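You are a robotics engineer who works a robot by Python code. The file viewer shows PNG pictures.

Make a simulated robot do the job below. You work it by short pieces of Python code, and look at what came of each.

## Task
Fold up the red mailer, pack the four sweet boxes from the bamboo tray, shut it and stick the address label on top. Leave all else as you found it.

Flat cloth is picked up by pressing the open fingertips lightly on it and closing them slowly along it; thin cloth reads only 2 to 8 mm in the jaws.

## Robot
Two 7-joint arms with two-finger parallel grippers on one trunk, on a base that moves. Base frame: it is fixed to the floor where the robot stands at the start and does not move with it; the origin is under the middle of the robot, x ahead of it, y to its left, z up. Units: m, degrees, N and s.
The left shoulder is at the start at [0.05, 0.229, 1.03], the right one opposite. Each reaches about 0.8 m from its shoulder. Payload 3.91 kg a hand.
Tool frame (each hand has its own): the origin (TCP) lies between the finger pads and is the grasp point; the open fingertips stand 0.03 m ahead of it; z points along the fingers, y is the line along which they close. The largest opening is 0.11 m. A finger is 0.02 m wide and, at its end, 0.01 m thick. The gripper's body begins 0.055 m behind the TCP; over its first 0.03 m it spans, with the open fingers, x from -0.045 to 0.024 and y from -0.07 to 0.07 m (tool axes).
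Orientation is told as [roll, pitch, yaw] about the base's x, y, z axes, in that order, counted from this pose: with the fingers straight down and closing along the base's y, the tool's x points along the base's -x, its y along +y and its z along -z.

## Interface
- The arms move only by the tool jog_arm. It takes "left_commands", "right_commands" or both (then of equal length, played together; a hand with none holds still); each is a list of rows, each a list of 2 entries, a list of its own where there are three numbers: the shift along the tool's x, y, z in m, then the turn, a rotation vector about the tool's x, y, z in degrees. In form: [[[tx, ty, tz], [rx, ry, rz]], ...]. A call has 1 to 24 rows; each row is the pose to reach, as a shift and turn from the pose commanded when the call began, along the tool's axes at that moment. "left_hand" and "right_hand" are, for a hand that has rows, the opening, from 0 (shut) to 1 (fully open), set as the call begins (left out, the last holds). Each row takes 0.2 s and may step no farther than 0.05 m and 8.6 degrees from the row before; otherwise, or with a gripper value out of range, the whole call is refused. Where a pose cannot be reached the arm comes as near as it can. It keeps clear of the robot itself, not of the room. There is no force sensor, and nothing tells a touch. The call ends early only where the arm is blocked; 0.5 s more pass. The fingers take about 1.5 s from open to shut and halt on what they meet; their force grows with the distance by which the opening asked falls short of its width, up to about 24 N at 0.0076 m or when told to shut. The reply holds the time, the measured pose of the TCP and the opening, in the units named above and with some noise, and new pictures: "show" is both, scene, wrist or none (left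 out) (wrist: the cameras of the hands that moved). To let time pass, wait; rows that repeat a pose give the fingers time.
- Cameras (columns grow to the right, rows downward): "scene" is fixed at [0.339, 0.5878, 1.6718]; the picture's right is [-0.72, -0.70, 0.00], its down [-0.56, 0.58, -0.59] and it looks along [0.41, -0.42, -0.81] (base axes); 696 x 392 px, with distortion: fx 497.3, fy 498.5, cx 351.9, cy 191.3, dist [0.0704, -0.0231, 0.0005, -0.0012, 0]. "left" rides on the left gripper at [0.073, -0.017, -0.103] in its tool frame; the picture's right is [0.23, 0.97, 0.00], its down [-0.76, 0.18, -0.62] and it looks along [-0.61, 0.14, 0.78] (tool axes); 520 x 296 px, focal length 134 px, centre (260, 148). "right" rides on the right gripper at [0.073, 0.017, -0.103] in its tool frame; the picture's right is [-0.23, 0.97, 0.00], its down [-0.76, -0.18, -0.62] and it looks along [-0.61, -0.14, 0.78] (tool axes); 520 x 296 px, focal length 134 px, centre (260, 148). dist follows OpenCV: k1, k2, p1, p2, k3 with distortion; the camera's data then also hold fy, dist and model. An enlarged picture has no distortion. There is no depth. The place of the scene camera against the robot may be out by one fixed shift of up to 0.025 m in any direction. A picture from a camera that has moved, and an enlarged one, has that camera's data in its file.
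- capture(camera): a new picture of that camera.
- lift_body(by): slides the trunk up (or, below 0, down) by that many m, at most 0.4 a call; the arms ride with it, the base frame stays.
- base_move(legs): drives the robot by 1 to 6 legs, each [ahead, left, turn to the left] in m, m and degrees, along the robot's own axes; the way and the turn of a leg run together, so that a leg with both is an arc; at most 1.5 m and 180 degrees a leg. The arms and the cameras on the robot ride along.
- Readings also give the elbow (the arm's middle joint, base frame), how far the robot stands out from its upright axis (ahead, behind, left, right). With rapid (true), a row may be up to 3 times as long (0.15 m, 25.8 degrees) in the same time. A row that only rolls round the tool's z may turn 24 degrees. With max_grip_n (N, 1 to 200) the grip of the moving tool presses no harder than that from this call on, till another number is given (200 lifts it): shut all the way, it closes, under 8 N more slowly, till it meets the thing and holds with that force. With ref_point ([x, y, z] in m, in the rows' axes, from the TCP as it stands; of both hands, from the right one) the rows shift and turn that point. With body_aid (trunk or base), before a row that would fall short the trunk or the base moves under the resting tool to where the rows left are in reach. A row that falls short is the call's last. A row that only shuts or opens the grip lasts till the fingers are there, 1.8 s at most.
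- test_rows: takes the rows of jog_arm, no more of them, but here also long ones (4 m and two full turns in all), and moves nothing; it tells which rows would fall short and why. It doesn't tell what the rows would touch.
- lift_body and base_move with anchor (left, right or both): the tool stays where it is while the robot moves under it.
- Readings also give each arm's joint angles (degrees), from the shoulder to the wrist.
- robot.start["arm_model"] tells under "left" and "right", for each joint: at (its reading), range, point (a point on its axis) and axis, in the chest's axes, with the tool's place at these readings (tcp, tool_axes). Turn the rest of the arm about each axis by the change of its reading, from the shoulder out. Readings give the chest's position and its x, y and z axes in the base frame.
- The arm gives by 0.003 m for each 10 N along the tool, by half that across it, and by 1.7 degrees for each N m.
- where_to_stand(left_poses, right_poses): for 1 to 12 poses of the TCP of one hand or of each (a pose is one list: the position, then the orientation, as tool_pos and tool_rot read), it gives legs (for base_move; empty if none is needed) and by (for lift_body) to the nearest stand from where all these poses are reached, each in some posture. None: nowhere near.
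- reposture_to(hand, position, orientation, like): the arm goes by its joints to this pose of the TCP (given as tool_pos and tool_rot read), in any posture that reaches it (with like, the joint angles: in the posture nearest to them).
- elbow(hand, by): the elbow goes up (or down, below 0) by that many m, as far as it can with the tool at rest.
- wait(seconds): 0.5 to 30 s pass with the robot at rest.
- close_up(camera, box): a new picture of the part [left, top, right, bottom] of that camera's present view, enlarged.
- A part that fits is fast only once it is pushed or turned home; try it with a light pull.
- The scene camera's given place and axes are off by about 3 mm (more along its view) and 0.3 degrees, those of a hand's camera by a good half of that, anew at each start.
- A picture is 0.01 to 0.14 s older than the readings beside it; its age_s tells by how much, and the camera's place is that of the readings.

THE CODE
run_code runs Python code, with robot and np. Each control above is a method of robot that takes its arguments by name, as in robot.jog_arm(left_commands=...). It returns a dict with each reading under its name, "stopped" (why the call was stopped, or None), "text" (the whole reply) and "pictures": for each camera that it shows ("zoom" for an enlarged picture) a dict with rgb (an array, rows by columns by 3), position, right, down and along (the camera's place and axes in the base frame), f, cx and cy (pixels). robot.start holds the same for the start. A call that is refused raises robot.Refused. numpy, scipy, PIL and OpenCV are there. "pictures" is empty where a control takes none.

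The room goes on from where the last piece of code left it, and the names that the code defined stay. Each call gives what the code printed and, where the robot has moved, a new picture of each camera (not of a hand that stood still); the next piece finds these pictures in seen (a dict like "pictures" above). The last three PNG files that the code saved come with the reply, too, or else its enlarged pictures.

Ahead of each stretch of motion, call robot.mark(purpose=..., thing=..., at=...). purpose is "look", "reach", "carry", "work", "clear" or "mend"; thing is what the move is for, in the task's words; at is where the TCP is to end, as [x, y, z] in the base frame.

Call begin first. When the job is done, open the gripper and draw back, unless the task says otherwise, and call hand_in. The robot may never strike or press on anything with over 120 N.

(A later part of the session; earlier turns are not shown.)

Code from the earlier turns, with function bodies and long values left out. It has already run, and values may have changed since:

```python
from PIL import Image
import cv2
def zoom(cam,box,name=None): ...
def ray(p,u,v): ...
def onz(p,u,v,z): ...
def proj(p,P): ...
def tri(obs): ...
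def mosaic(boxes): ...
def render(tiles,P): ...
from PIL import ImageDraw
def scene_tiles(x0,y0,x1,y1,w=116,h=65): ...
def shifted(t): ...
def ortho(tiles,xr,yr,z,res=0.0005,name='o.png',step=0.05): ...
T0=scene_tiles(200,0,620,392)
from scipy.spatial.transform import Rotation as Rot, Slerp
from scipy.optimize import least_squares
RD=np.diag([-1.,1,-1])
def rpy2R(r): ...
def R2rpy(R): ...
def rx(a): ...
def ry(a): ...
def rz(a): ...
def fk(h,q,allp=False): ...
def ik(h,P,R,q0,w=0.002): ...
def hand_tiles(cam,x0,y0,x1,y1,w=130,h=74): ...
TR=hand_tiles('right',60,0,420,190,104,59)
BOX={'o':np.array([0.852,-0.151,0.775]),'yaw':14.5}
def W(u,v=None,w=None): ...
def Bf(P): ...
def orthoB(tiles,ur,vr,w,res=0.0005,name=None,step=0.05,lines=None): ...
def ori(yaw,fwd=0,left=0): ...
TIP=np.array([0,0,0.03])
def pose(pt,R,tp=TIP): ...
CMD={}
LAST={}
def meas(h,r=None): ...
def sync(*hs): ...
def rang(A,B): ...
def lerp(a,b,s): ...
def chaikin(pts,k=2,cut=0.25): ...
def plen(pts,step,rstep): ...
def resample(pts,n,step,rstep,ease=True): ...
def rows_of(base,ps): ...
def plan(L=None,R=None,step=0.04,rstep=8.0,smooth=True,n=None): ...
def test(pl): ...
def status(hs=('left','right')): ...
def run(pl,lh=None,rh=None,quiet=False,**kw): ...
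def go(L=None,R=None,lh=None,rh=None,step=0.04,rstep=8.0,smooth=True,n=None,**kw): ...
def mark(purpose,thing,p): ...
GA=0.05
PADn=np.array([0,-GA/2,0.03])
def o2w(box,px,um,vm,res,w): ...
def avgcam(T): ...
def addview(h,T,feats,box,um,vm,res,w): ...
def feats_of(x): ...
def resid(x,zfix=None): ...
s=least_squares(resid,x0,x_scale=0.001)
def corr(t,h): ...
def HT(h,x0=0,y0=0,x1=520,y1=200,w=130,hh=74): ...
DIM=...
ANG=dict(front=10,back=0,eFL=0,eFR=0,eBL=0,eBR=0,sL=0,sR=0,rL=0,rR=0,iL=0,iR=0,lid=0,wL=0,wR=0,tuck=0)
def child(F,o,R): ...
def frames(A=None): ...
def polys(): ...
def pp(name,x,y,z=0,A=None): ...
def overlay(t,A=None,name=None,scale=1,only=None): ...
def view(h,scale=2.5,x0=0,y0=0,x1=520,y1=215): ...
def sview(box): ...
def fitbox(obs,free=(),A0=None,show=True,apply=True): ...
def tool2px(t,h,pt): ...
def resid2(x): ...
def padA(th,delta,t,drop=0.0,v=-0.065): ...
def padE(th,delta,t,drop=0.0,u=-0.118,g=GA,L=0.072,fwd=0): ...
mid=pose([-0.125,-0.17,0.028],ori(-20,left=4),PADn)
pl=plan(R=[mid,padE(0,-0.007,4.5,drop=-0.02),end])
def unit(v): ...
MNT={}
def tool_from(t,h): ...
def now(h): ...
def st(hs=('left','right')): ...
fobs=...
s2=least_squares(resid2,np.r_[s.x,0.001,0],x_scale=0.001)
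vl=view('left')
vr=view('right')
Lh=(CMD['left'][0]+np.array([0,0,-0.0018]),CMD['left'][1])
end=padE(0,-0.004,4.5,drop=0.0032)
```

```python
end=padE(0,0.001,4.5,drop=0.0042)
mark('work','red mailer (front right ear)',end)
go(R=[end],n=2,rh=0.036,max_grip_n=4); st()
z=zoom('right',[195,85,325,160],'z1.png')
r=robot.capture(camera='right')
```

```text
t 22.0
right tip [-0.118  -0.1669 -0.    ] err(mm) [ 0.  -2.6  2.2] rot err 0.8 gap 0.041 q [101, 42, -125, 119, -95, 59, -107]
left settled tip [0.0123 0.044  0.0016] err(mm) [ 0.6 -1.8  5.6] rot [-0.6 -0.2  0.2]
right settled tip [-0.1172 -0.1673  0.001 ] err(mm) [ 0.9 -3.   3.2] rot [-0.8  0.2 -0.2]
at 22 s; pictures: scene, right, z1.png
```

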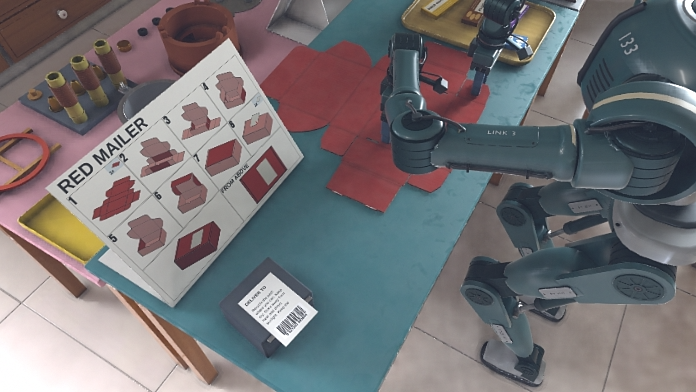

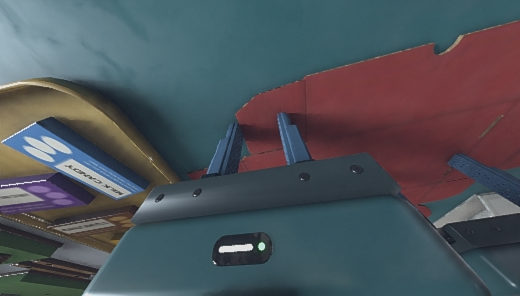

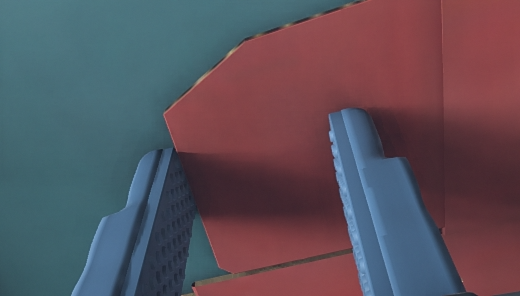

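```python
def shiftB(p,d): return (p[0]+rz(BOX['yaw'])@np.array(d,float),p[1])
c0=CMD['right']
ps=[shiftB(c0,[0,0.072*(1-np.cos(np.radians(a)))+e,0.072*np.sin(np.radians(a))]) for a,e in [(1,0.0003),(2.5,0.0006),(5,0.001),(8,0.001),(11,0.001),(14,0.001)]]
mark('work','red mailer (front right ear)',ps[-1])
run({'right':ps}); st()
vr=view('right');overlay(vr,name='o2.png')
```

```text
t 23.6
right tip [-0.1193 -0.1636  0.0148] err(mm) [-1.3 -2.6 -0.4] rot err 0.6 gap 0.0401 q [102, 43, -124, 121, -94, 60, -107]
left settled tip [0.0111 0.0459 0.    ] err(mm) [-0.6  0.1  4. ] rot [-0.5 -0.1 -0. ]
right settled tip [-0.119  -0.1631  0.0169] err(mm) [-0.9 -2.1  1.7] rot [-0.5  0.1 -0.3]
at 24 s; pictures: scene, right, o2.png
```

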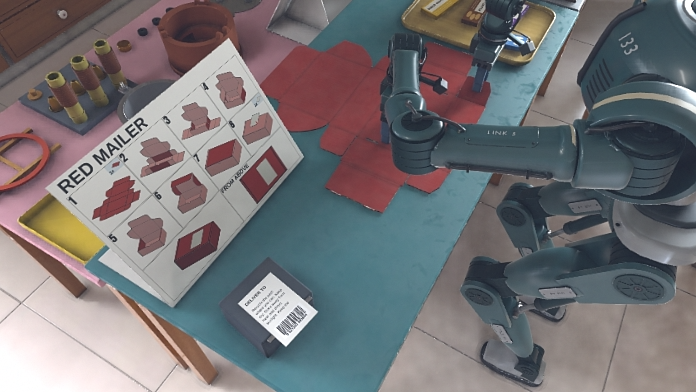

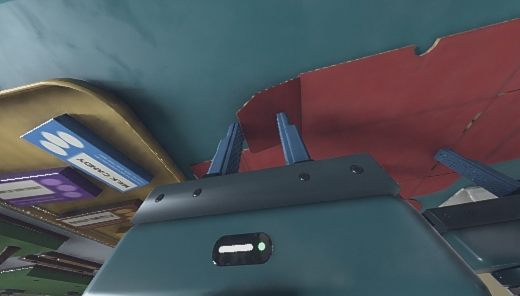

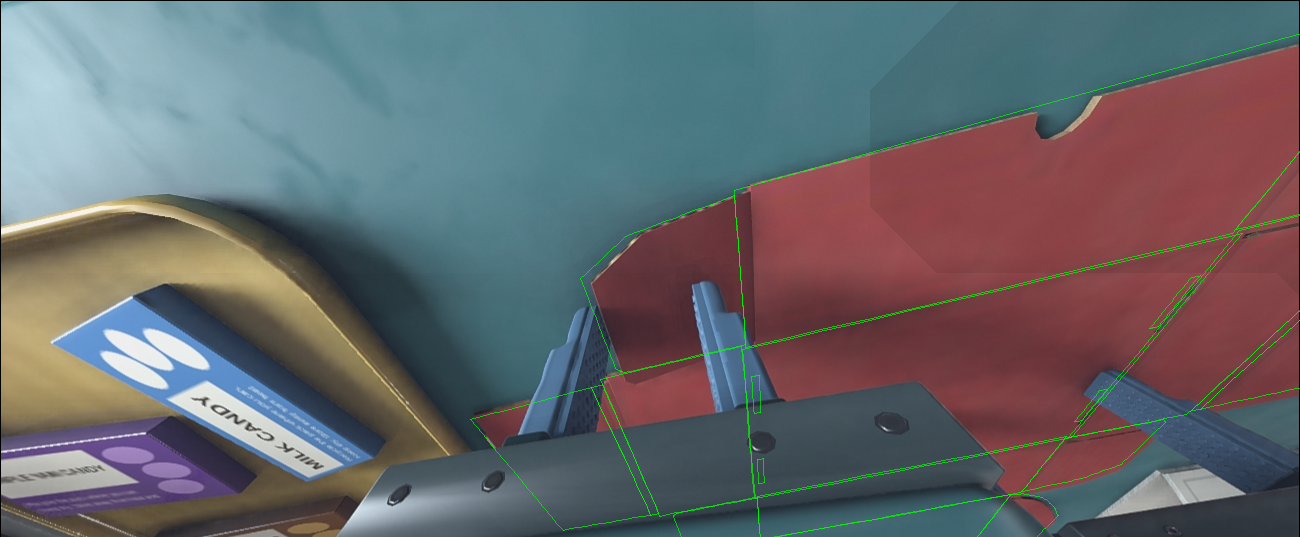

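```python
vl=view('left');overlay(vl,name='o1.png')
vs_=sview([250,20,510,220]);overlay(vs_,name='o3.png',scale=1.8)
z=zoom('scene',[450,60,520,130],'z1.png')
```

```text
at 24 s; pictures: o1.png, o3.png, z1.png
```

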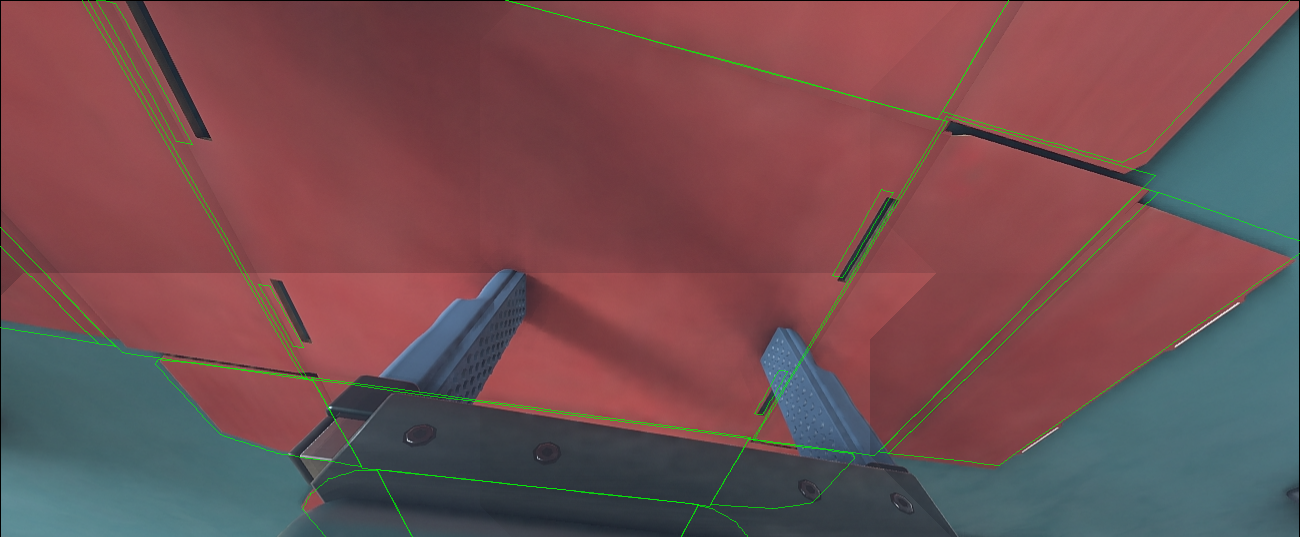

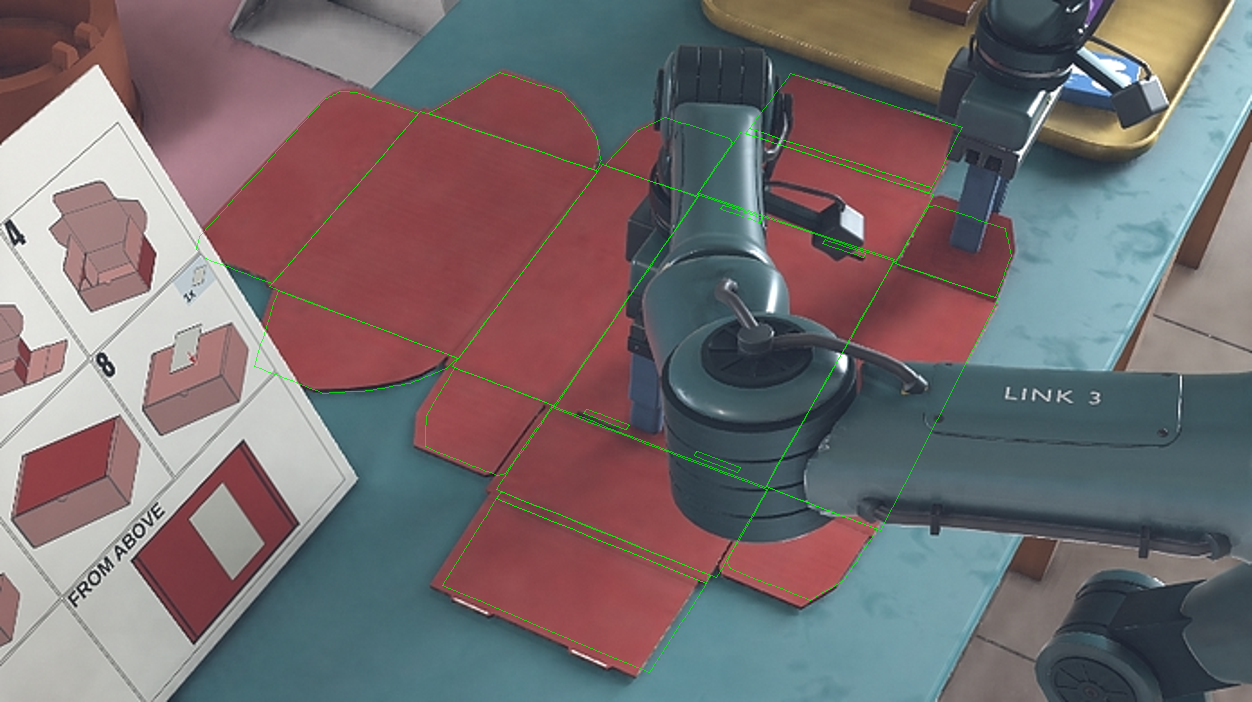

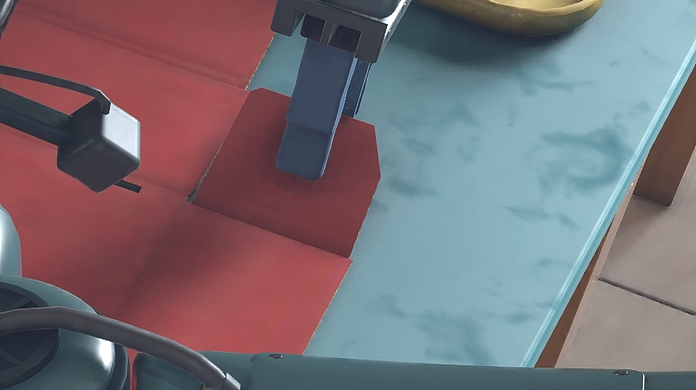

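```python
fitbox([(vl,(867,239),'base',(-0.0403,0.1138)),(vl,(290,311),'base',(0.0403,-0.1138)),(vr,(751,186),'front',(0.0782,0.116)),(vr,(1049,138),'front',(0.0672,0)),(vr,(591,284),'eFR',(0.072,-0.060))],free=('eFR',),A0=dict(eFR=14))
DIM['ve']=0.116; DIM['H']=0.0782
OFFR=np.array([0,0,-0.002])  # the right hand settles about 2 mm above its aim
def earpad(th,s,t,fwd,u=-0.122,g=0.036,drop=0.0):
    a=np.radians(th)
    return pose(np.array([u,-0.116-s*np.cos(a)-0.0015*np.sin(a),0.001+s*np.sin(a)-drop])+OFFR,ori(0,left=t,fwd=fwd),[0,-g/2,0.03])
print(Bf(CMD['right'][0]+CMD['right'][1]@np.array([0,-0.018,0.03])))
wp=[earpad(22,0.068,5,0,u=-0.118,drop=0.002),earpad(32,0.068,6,0,u=-0.118,drop=0.002),earpad(44,0.069,7,1,u=-0.118,drop=0.002),earpad(56,0.070,8,5,u=-0.119,drop=0.005),earpad(68,0.071,9,10,u=-0.120,drop=0.011),earpad(80,0.066,10,15,drop=0.010),earpad(92,0.054,12,20),earpad(104,0.052,13,24),earpad(115,0.052,14,25),earpad(115,0.052,14,25)]
Rg=ori(0,fwd=25); GP=np.array([-0.126,-0.116,0.058]); TPG=np.array([0,0,0.018])
back=pose(GP+OFFR,Rg,TPG)
ps=wp+[lerp(wp[-1],back,x) for x in (0.35,0.75,1.0)]
test({'right':ps})
mark('work','red mailer (front right ear)',back)
run({'right':ps}); st()
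vr=view('right');overlay(vr,dict(eFR=90),name='o2.png')
vs_=sview([420,50,530,140]);overlay(vs_,dict(eFR=90),name='o3.png')
```

```text
shift(mm, box axes) [-0.8  3.1  0. ] dyaw -0.58 {'eFR': np.float64(11.8)} res [0.6 2.1 0.9 1.  0.7]
[-0.1153 -0.1829  0.0138]
13 rows: every row is in reach
t 26.6
right tip [-0.1217 -0.117   0.0477] err(mm) [-0.8 -1.   2.6] rot err 0.1 gap 0.0357 q [102, 32, -121, 137, -127, 73, -68]
left settled tip [0.0113 0.0429 0.    ] err(mm) [-0.7  0.1  4. ] rot [-0.5 -0.1 -0.1]
right settled tip [-0.121  -0.1164  0.0464] err(mm) [-0.1 -0.4  1.3] rot [-0.1 -0.1  0. ]
at 27 s; pictures: scene, right, o2.png, o3.png
```

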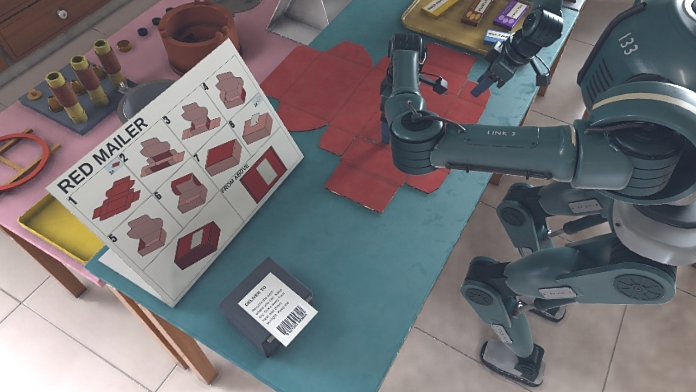

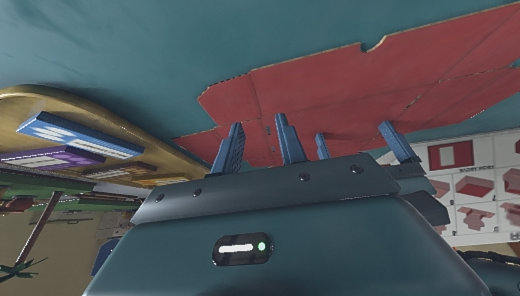

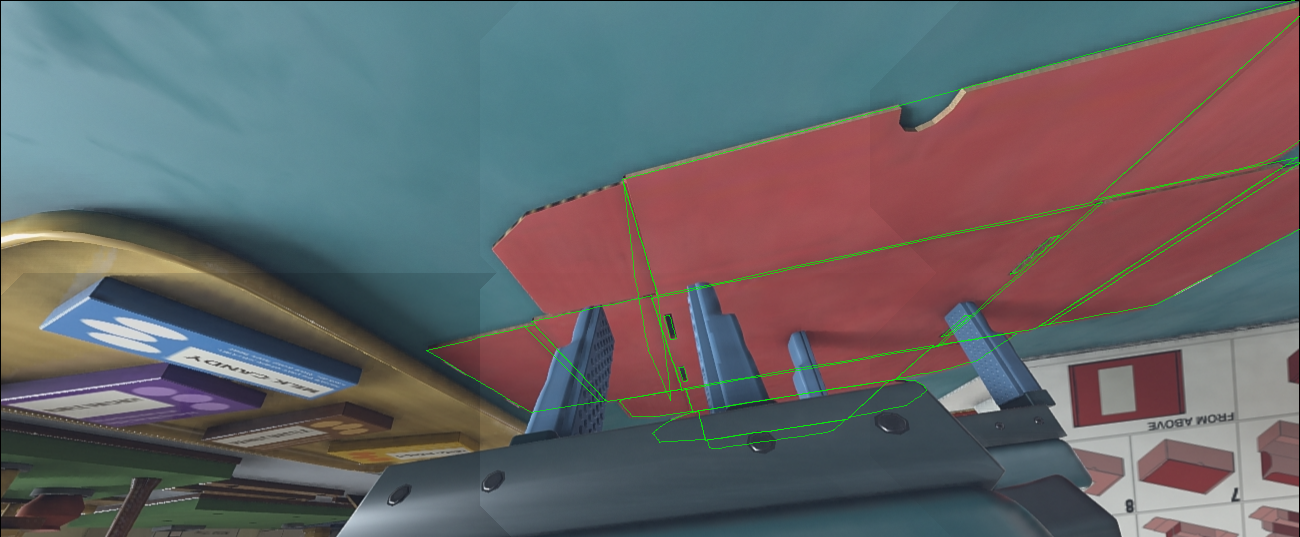

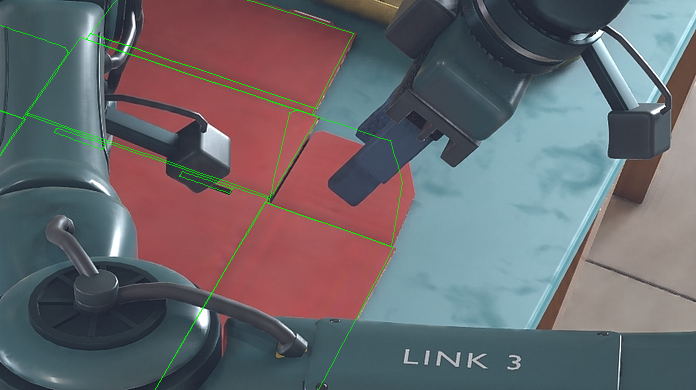

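```python
vl=view('left');vs_=sview([440,70,510,125])
zr=corr(zoom('right',[185,55,272,135]),'right')
overlay(zr,dict(eFR=0),name='o2.png',scale=2.5);overlay(vs_,dict(eFR=0),name='o3.png',scale=1.8);overlay(vl,dict(eFR=0),name='o1.png')
```

```text
at 27 s; pictures: o2.png, o3.png, o1.png
```

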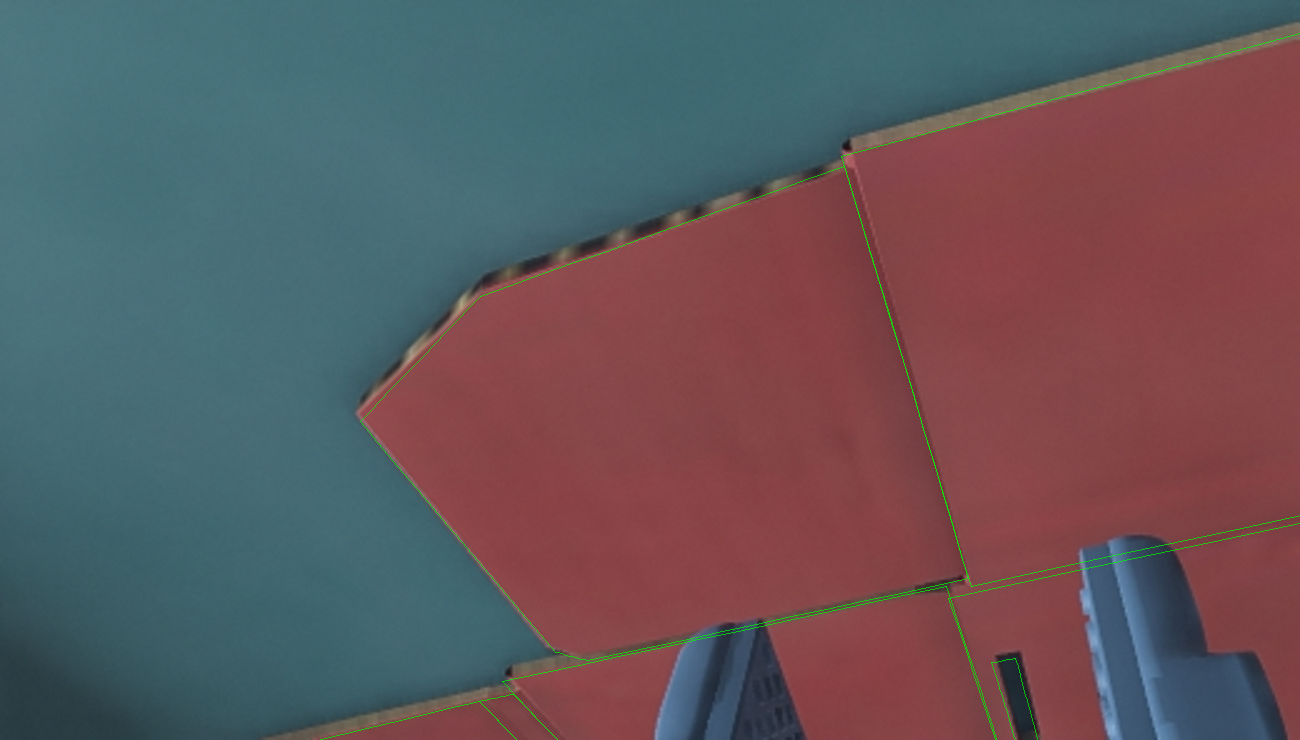

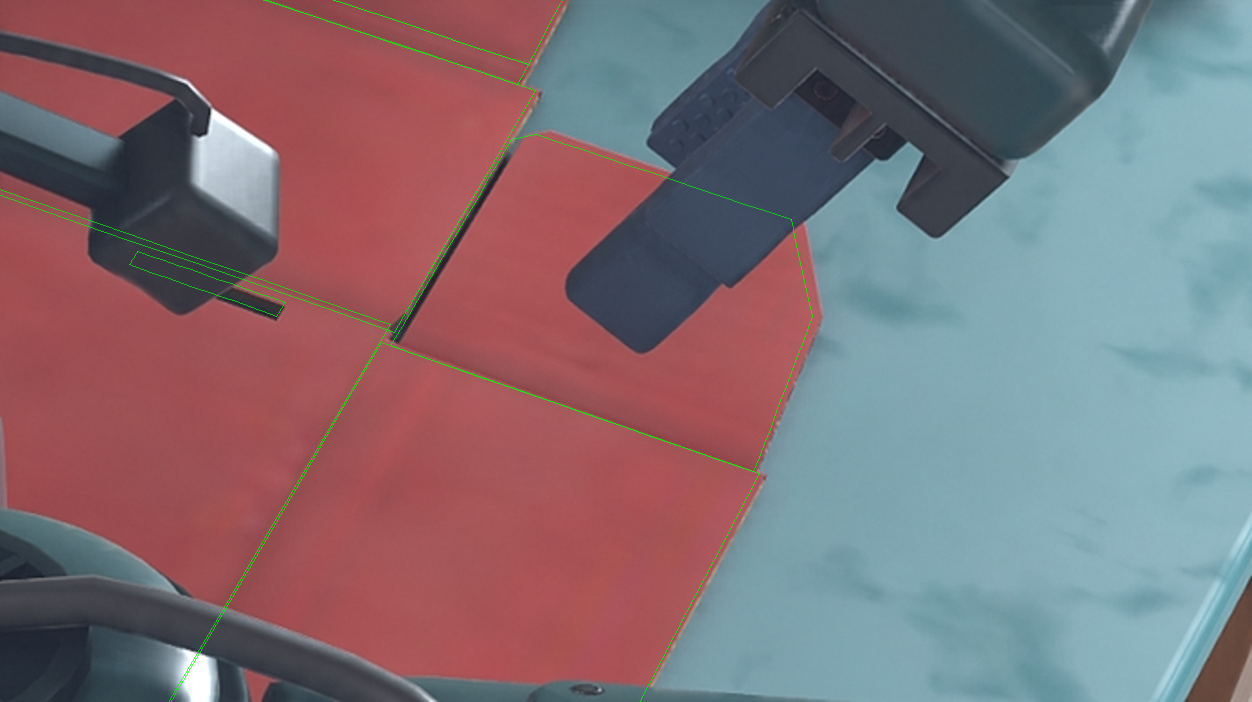

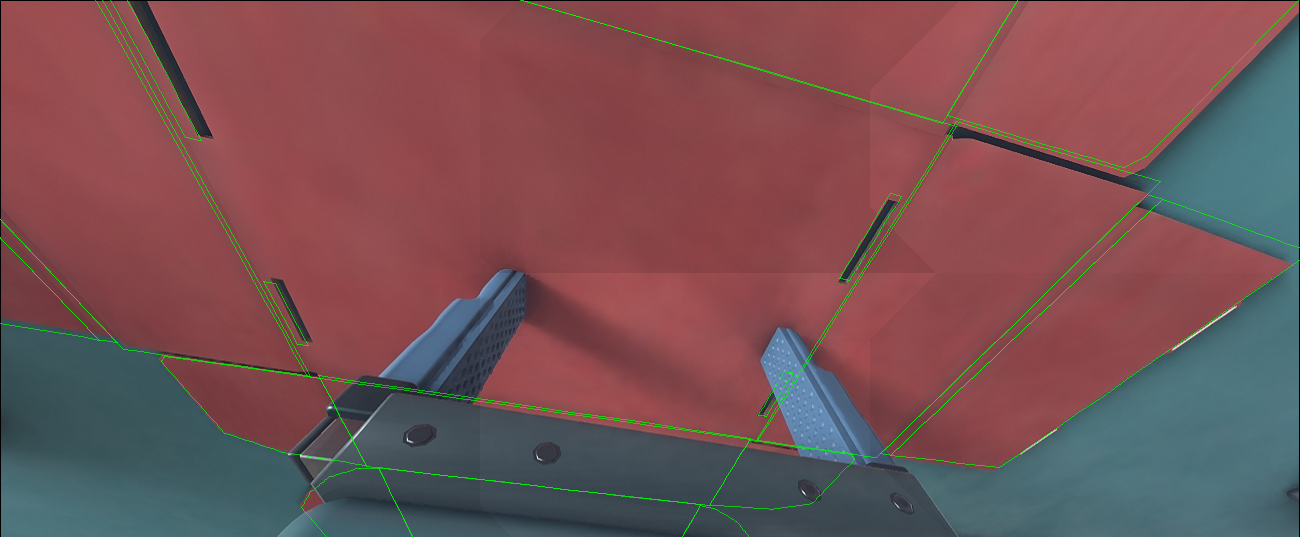

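```python
ANG['eFR']=0
def hand_boxes(h,g):
    cy=0.017 if h=='right' else -0.017
    B={}
    for s_,n in ((1,'+'),(-1,'-')):
        yy=lambda a,b: tuple(sorted((s_*(g/2+a),s_*(g/2+b))))
        B['tip'+n]=((-0.01,0.01),yy(0,0.01),(0.012,0.03))
        B['fing'+n]=((-0.011,0.011),yy(0,0.015),(-0.035,0.012))
        B['carr'+n]=((-0.017,0.017),yy(-0.002,0.019),(-0.055,-0.035))
    B['body']=((-0.045,0.024),(-0.07,0.07),(-0.085,-0.055))
    B['body2']=((-0.045,0.024),(-0.06,0.06),(-0.135,-0.085))
    B['knob']=((-0.075,-0.04),(-0.025,0.025),(-0.135,-0.085))
    B['cam']=((0.062,0.105),(cy-0.02,cy+0.02),(-0.135,-0.095))
    B['strut']=((0.03,0.08),(cy-0.012,cy+0.012),(-0.15,-0.12))
    B['wrist']=((-0.048,0.048),(-0.048,0.048),(-0.235,-0.135))
    return B
import itertools
def draw_hand(im,t,h,ps,g,scale=1):
    d=ImageDraw.Draw(im,'RGBA');P,R=ps
    for k,b in hand_boxes(h,g).items():
        C=np.array(list(itertools.product(*b)));Q=(proj(t,P+C@R.T)+0.5)*scale-0.5
        for i in range(8):
            for j in (1,2,4):
                if not i&j: d.line([tuple(Q[i]),tuple(Q[i|j])],fill=(255,255,0,170))
    return im
t=sview([440,0,580,110]);im=Image.fromarray(t['rgb']).resize((1392,780),Image.BICUBIC);im.save('z0.png')
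draw_hand(im,t,'right',now('right'),0.036,2).save('o1.png')
# near edge of the table
for T,nm in (([corr(t,'right') for t in TR],'a'),): pass
E=orthoB([shifted(t) for t in T0],(-0.32,-0.14),(-0.5,0.65),0,res=0.001,name='o2.png')
```

```text
at 27 s; pictures: z0.png, o1.png, o2.png
```

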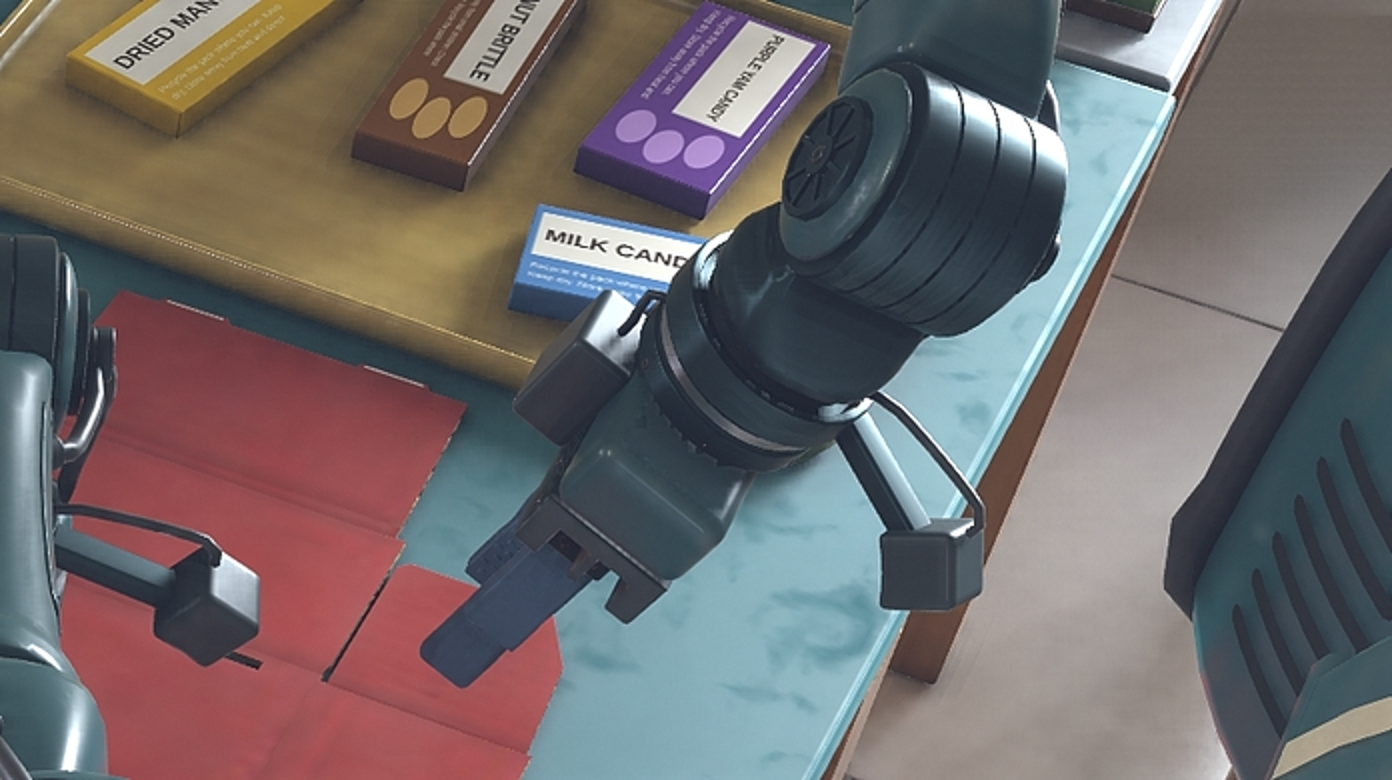

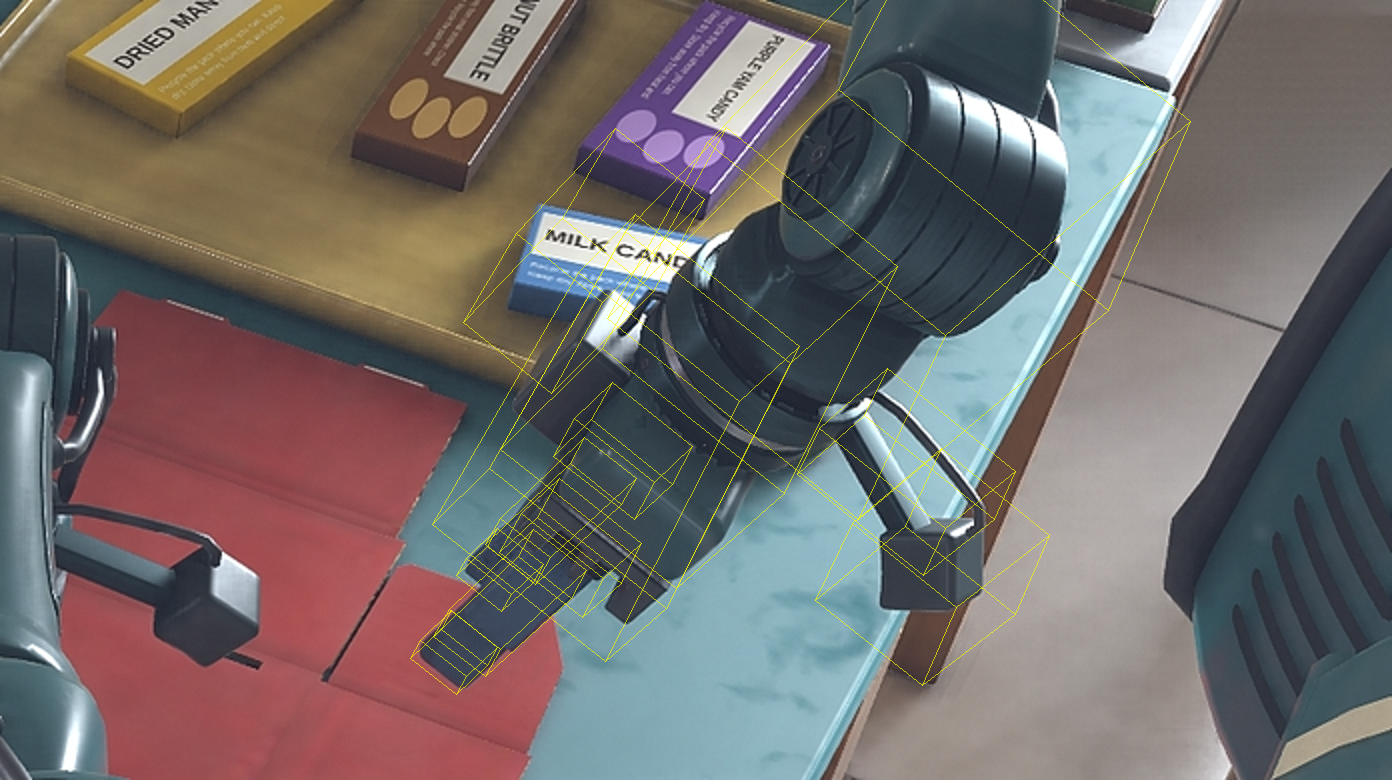

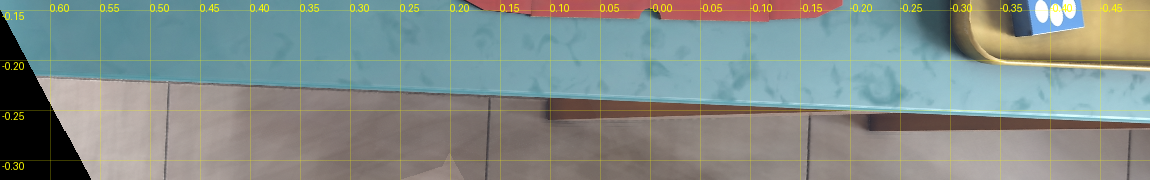

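```python
def hand_boxes(h,g):
    cy=0.019 if h=='right' else -0.019
    B={}
    for s_,n in ((1,'+'),(-1,'-')):
        yy=lambda a,b: tuple(sorted((s_*(g/2+a),s_*(g/2+b))))
        B['tip'+n]=((-0.01,0.01),yy(0,0.01),(0.012,0.03))
        B['fing'+n]=((-0.011,0.011),yy(0,0.015),(-0.035,0.012))
        B['carr'+n]=((-0.017,0.017),yy(-0.002,0.019),(-0.055,-0.035))
    B['body']=((-0.024,0.024),(-0.07,0.07),(-0.085,-0.055))
    B['body2']=((-0.026,0.026),(-0.062,0.062),(-0.125,-0.085))
    B['knob']=((-0.047,-0.024),(-0.03,0.03),(-0.125,-0.06))
    B['cam']=((0.064,0.102),(cy-0.017,cy+0.017),(-0.133,-0.095))
    B['strut']=((0.03,0.08),(cy-0.012,cy+0.012),(-0.14,-0.115))
    B['wrist']=((-0.044,0.044),(-0.044,0.044),(-0.23,-0.12))
    return B
EDGE={'p':W(-0.240,0,0),'yaw':BOX['yaw']-2.4}; print(EDGE,BOX)
up=shiftB(CMD['left'],[0,0,0.035])
mark('clear','red mailer',up)
go(L=[up],n=2,quiet=True)
robot.mark(purpose='reach',thing='red mailer (draw it to the table edge)',at=[float(x) for x in W(-0.062,0,0.03)])
r=robot.base_move(legs=[[-0.2,0.05,0]]); LAST['r']=r; print(r['text'])
for h in CMD: CMD[h]=now(h)
status()
```

```text
{'p': array([ 0.6101, -0.2009,  0.7816]), 'yaw': np.float64(13.798212234165204)} {'o': array([ 0.8406, -0.134 ,  0.7816]), 'yaw': np.float64(16.198212234165204)}
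time_s: 28.9
left_tool_pos: [0.6283, -0.0858, 0.8415]
left_tool_rot: [0.4, -0.1, 15.4]
left_finger_gap: 0.1099
left_joint angles: [82.6, 20.7, -93.7, 85.3, -96.7, 83.5, -113.7]
left_elbow: [0.4243, 0.1318, 1.0727]
right_tool_pos: [0.5353, -0.2816, 0.856]
right_tool_rot: [-0.1, -25.3, 16.5]
right_finger_gap: 0.0357
right_joint angles: [101.9, 31.5, -121.4, 136.9, -127.3, 73.3, -67.8]
right_elbow: [0.5748, -0.5498, 1.1523]
trunk travel left (down, up): [-0.329, 0.174]
robot x, y, heading: [0.1728, -0.2627, 14.4]
stands out: [0.531, 0.295, 0.381, 0.445]
chest position: [0.1705, -0.2651, 1.1088]
chest axes: [[0.9685, 0.2488, 0.0023], [-0.2488, 0.9685, -0.0004], [-0.0023, -0.0002, 1.0]]
left tip [-0.1903  0.1057  0.0299] err(mm) [ 1.2 -0.2 -1. ] rot err 0.2 gap 0.1099 q [83, 21, -94, 85, -97, 84, -114]
right tip [-0.3215 -0.0566  0.0473] err(mm) [ 1.  -1.5 -0.5] rot err 0.1 gap 0.0357 q [102, 32, -121, 137, -127, 73, -68]
at 29 s; pictures: scene, right, left
```

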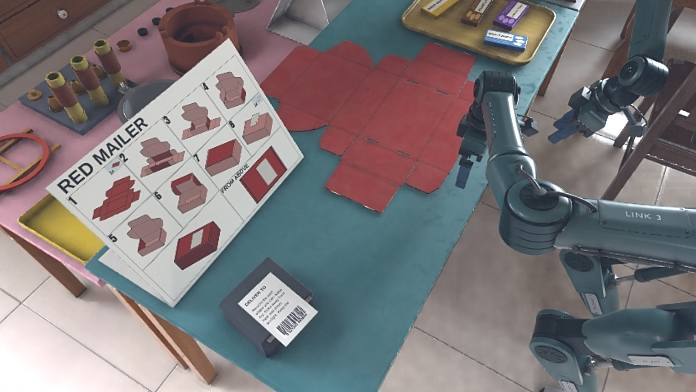

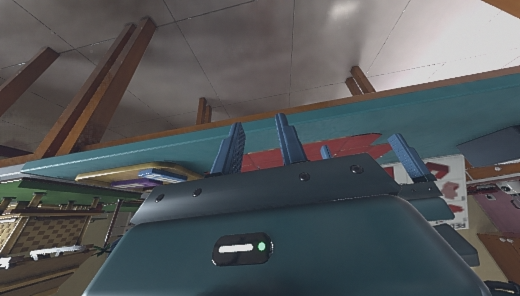

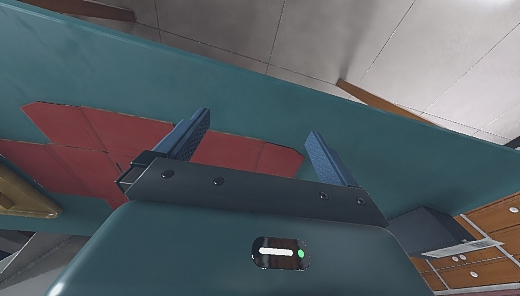

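```python
vl=view('left');overlay(vl,name='o1.png')
orthoB([vl],(-0.28,-0.08),(-0.22,0.3),0,res=0.0005,name='o2.png',step=0.02)
def panel_pts(A=None,T=None,sp=0.006):
    F=frames(A);out={}
    from matplotlib.path import Path
    return out
def inpoly(p,X):
    return np.array([cv2.pointPolygonTest(np.array(p,np.float32)*1000,(float(x*1000),float(y*1000)),False)>=0 for x,y in X])
PPTS={}
def build_ppts():
    for k,p in polys().items():
        p=np.array(p);lo=p.min(0);hi=p.max(0)
        X=np.array([(x,y) for x in np.arange(lo[0],hi[0],0.005) for y in np.arange(lo[1],hi[1],0.005)]);X=X[inpoly(p,X)]
        E=np.concatenate([a+(b-a)*np.linspace(0,1,max(2,int(np.linalg.norm(b-a)/0.002)))[:,None] for a,b in zip(p,np.roll(p,-1,0))])
        X=np.r_[X,E];PPTS[k]=np.c_[X,np.zeros(len(X))]
build_ppts()
def sd_box(Q,b):
    b=np.array(b);c=b.mean(1);e=(b[:,1]-b[:,0])/2;d=np.abs(Q-c)-e
    return np.linalg.norm(np.maximum(d,0),axis=1)+np.minimum(d.max(1),0)
def clear(h,ps,g,A=None,thr=0.008,tf=None,table=True):
    "parts of the hand nearer than thr to a panel (mm)"
    F=frames(A);P,R=ps;out=[];HB=hand_boxes(h,g)
    for k,X in PPTS.items():
        Xb=F[k][0]+X@F[k][1].T
        if tf: Xb=tf(Xb)
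        Q=(W(Xb)-P)@R
        for n,b in HB.items():
            d=sd_box(Q,b).min()-0.001
            if d<thr: out.append((k,n,round(d*1000,1)))
    if table:
        for n,b in HB.items():
            C=P+np.array(list(itertools.product(*b)))@R.T
            C=C[((C-EDGE['p'])@rz(EDGE['yaw']))[:,0]>-0.003]
            if len(C) and C[:,2].min()-BOX['o'][2]<thr: out.append(('table',n,round((C[:,2].min()-BOX['o'][2])*1000,1)))
    return [(a,b,float(c)) for a,b,c in out]
def hh_clear(pl_,gl,pr_,gr):
    best=(1,)
    for n,b in hand_boxes('left',gl).items():
        C=np.array(list(itertools.product(*[np.linspace(a,c,5) for a,c in b])));Q=(pl_[0]+C@pl_[1].T-pr_[0])@pr_[1]
        for m,bb in hand_boxes('right',gr).items():
            d=sd_box(Q,bb).min()
            if d<best[0]: best=(round(float(d),4),n,m)
    return best
CP=np.array([0.01,0,0.03])
BOX_A=dict(o=BOX['o'].copy(),yaw=BOX['yaw'])
Rt=rz(EDGE['yaw']); lat=((BOX['o']-EDGE['p'])@Rt)[1]
BOX_B=dict(o=EDGE['p']+Rt@np.array([0.032,lat+0.04,0]),yaw=EDGE['yaw']); print(BOX_B)
Lpre=pose([-0.060,0,0.008],ori(0,fwd=30),CP)
Lpress=pose([-0.060,0,-0.002],ori(0,fwd=30),CP)
BOX.update(BOX_B)
Ldrag=pose([-0.060,0,-0.002],ori(0,fwd=30),CP)
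def rod(head,tilt): return rz(BOX['yaw'])@rz(head)@rx(tilt)@rz(-90)@RD
Rpre=pose([0.15,-0.20,0.04],rod(-25,70))
BOX.update(BOX_A)
pl=plan(L=[shiftB(Lpre,[-0.02,0.01,0.02]),Lpre],R=[lerp(CMD['right'],Rpre,0.5)]);test(pl)
t=robot.test_rows(right_commands=rows_of(CMD['right'],[Rpre]));print(t['text'])
```

```text
{'o': array([ 0.6292, -0.1447,  0.7816]), 'yaw': np.float64(13.798212234165204)}
10 rows: every row is in reach
every row is in reach
at 29 s; pictures: scene, o1.png, o2.png
```

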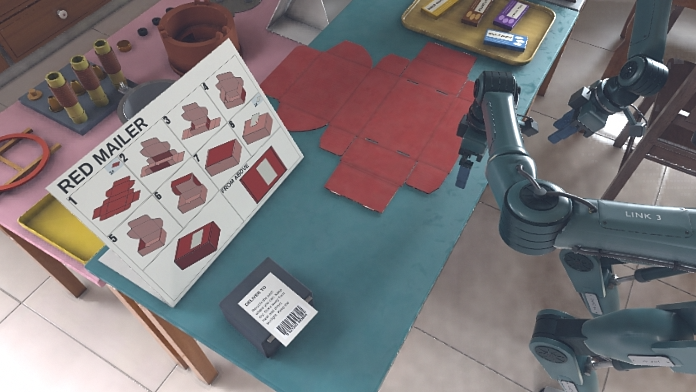

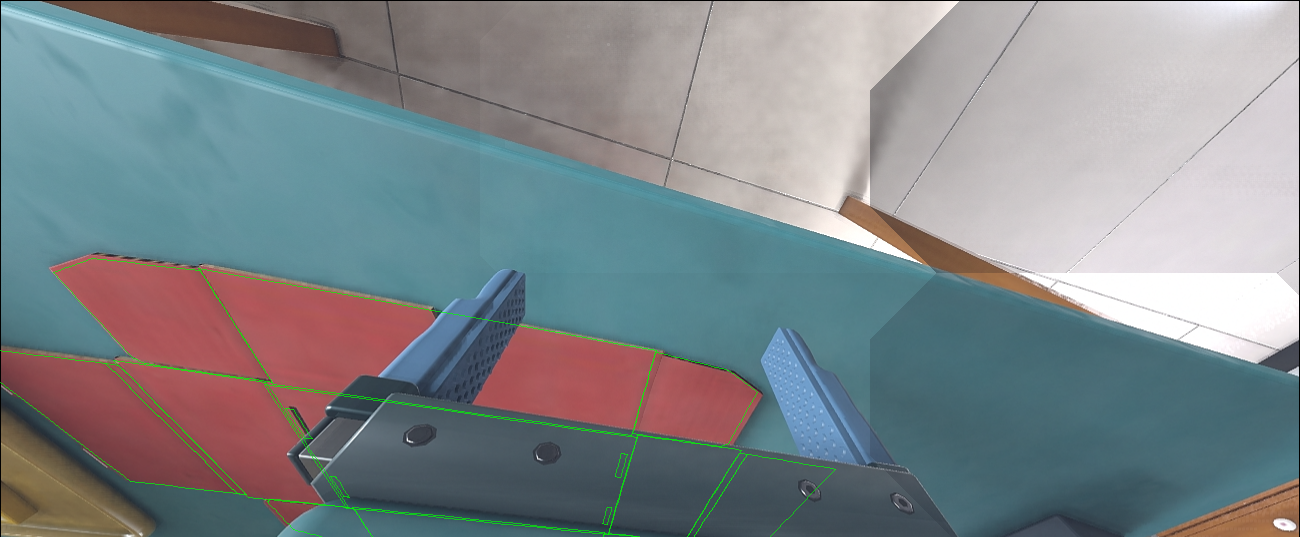

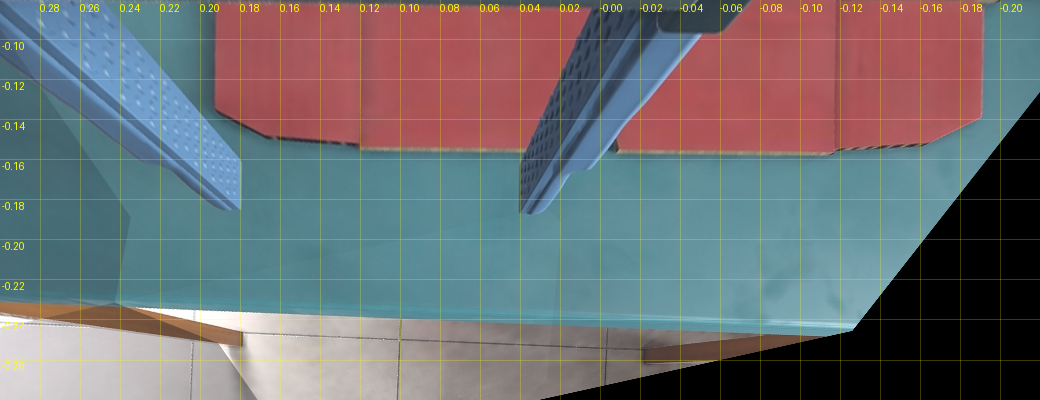

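```python
BOX.update(BOX_B)
def tilt_tf(a,ue=-0.031):
    o=np.array([ue,0,0]); return lambda X: (X-o)@ry(-a).T+o
for head,tilt in ((-25,70),(-15,65),(-10,60)):
    for tip in ([0.17,-0.20,0.035],[0.175,-0.15,0.028],[0.178,-0.115,0.022]):
        print(head,tilt,tip,clear('right',pose(tip,rod(head,tilt)),0.0,tf=tilt_tf(16)))
def rodarc(th,head,tilt,r_=0.098,vt=-0.105,off=0.012):
    a=np.radians(th)
    return pose([0.0768+r_*np.cos(a)+off*np.sin(a),vt,0.001+r_*np.sin(a)-off*np.cos(a)],rod(head,tilt))
for th,head,tilt in ((20,-10,65),(35,-5,68),(50,0,72),(70,3,75),(90,5,75),(110,5,75),(120,5,75)):
    p=rodarc(th,head,tilt); print(th,clear('right',p,0,dict(back=th),thr=0.003))
Lhold=pose([0.035,-0.005,-0.003],ori(0,fwd=35),CP)
print(clear('left',Lhold,0.11,dict(back=120)),hh_clear(Lhold,0.11,rodarc(120,5,75),0))
ps=[pose([0.17,-0.2,0.035],rod(-10,65))]+[rodarc(*a) for a in ((20,-10,65),(35,-5,68),(50,0,72),(70,3,75),(90,5,75),(110,5,75),(120,5,75))]
print(robot.test_rows(right_commands=rows_of(CMD['right'],ps))['text'])
BOX.update(BOX_A)
```

```text
-25 70 [0.17, -0.2, 0.035] []
-25 70 [0.175, -0.15, 0.028] [('sR', 'body', 2.2), ('rR', 'body', 5.3), ('iR', 'body', 5.9), ('iR', 'wrist', 7.6)]
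-25 70 [0.178, -0.115, 0.022] [('eBR', 'fing-', -2.8), ('eBR', 'carr-', -7.8), ('eBR', 'body', -11.4), ('sR', 'body', -0.6), ('sR', 'body2', 4.5), ('rR', 'body2', 7.3), ('iR', 'wrist', 3.0)]
-15 65 [0.17, -0.2, 0.035] []
-15 65 [0.175, -0.15, 0.028] []
-15 65 [0.178, -0.115, 0.022] [('eBR', 'fing-', 6.0), ('eBR', 'carr-', 2.4), ('eBR', 'body', -4.5), ('wR', 'fing+', 6.9), ('wR', 'carr+', 5.8), ('wR', 'fing-', 6.9)]
-10 60 [0.17, -0.2, 0.035] []
-10 60 [0.175, -0.15, 0.028] []
-10 60 [0.178, -0.115, 0.022] [('eBR', 'carr-', 7.7), ('eBR', 'body', 1.5), ('wR', 'fing+', 1.1), ('wR', 'carr+', 1.3), ('wR', 'fing-', 2.6)]
20 [('lid', 'tip+', -0.6), ('lid', 'tip-', -3.7), ('wR', 'tip+', -2.1), ('wR', 'fing+', -8.3), ('wR', 'tip-', -5.1), ('wR', 'fing-', -8.0)]
35 [('lid', 'tip+', 0.8), ('lid', 'tip-', -3.3), ('wR', 'tip+', -0.2), ('wR', 'fing+', -7.8), ('wR', 'carr+', -1.0), ('wR', 'tip-', -4.4), ('wR', 'fing-', -8.3), ('wR', 'body', -0.8)]
50 [('lid', 'tip-', -2.6), ('wR', 'tip+', 1.6), ('wR', 'fing+', -5.4), ('wR', 'carr+', -7.9), ('wR', 'tip-', -2.9), ('wR', 'fing-', -8.2), ('wR', 'carr-', 1.6), ('wR', 'body', -2.0)]
70 [('lid', 'tip-', -1.5), ('wR', 'carr+', 0.6), ('wR', 'tip-', -1.6), ('wR', 'fing-', -6.9), ('wR', 'carr-', -4.3), ('wR', 'body', 1.4)]
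90 [('lid', 'tip-', 0.9), ('wR', 'tip-', 1.3), ('wR', 'fing-', -2.4), ('wR', 'carr-', -2.6), ('wR', 'body', 1.9)]
110 [('lid', 'tip-', -1.3), ('wR', 'tip-', -0.9), ('wR', 'fing-', -2.2), ('wR', 'body', 3.0)]
120 [('lid', 'tip-', -1.9), ('wR', 'tip-', -1.6), ('wR', 'fing-', -1.7)]
[('base', 'tip+', -2.9), ('base', 'tip-', -2.9), ('lid', 'knob', -10.4), ('lid', 'wrist', -3.1), ('tuck', 'wrist', 2.0), ('table', 'tip+', -3.0), ('table', 'tip-', -3.0)] (0.0338, 'carr-', 'tip-')
every row is in reach
at 29 s; pictures: scene
```

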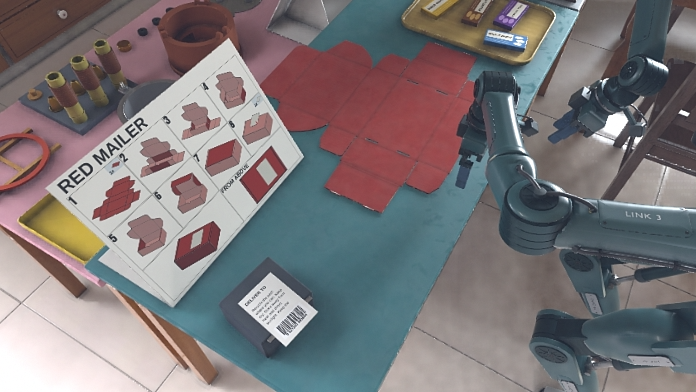

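```python
la=plan(L=[shiftB(Lpre,[-0.025,0.012,0.018]),Lpre],n=8)['left']+[lerp(Lpre,Lpress,0.7),Lpress]
ss=np.cumsum([0.3,0.7,1,1,1,1,1,1,1,0.7,0.3]);ss/=ss[-1]
la+=[lerp(Lpress,Ldrag,x) for x in ss]
BOX.update(BOX_B)
Rpre=pose([0.168,-0.215,0.038],rod(-8,70))
mid=lerp(CMD['right'],Rpre,0.5);mid=shiftB(mid,[-0.02,-0.05,0.05])
ra=plan(R=[mid,Rpre],n=len(la))['right']
print(min(hh_clear(a,0.11,b,0.02) for a,b in zip(la,ra)))
pl={'left':la,'right':ra};test(pl)
mark('work','red mailer (draw it over the table edge)',Ldrag)
run(pl,rh=0.0,max_grip_n=200); st()
vl=view('left');vr=view('right');vs_=sview([300,60,560,260])
overlay(vl,name='o1.png');overlay(vr,name='o2.png');overlay(vs_,name='o3.png',scale=1.8)
```

```text
(0.0584, 'cam', 'body')
21 rows: right hand would fall short: row 20, 21 (row 20: the arm is stretched; short by 0.012 m and 4.0 degrees; the last pose is in reach with the trunk moved by -0.1 m; with body_aid the robot looks for a place from which the rows are in reach)
t 33.6
left tip [-0.0387 -0.0034  0.0057] err(mm) [12.4 -3.5  2.6] rot err 0.5 gap 0.1099 q [81, 15, -107, 111, -135, 82, -75]
right tip [ 0.1501 -0.2156  0.0409] err(mm) [-16.9  -0.1   4.4] rot err 5.9 gap 0.0 q [71, 22, -101, 8, -9, 89, -116]
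left settled tip [-0.0403 -0.0023  0.0051] err(mm) [10.9 -2.4  2. ] rot [ 0.1 -0.3  0.3]
right settled tip [ 0.1496 -0.2153  0.0407] err(mm) [-17.4   0.2   4.3] rot [-3.7 -3.3  3.5]
at 34 s; pictures: scene, right, left, o1.png, o2.png, o3.png
```

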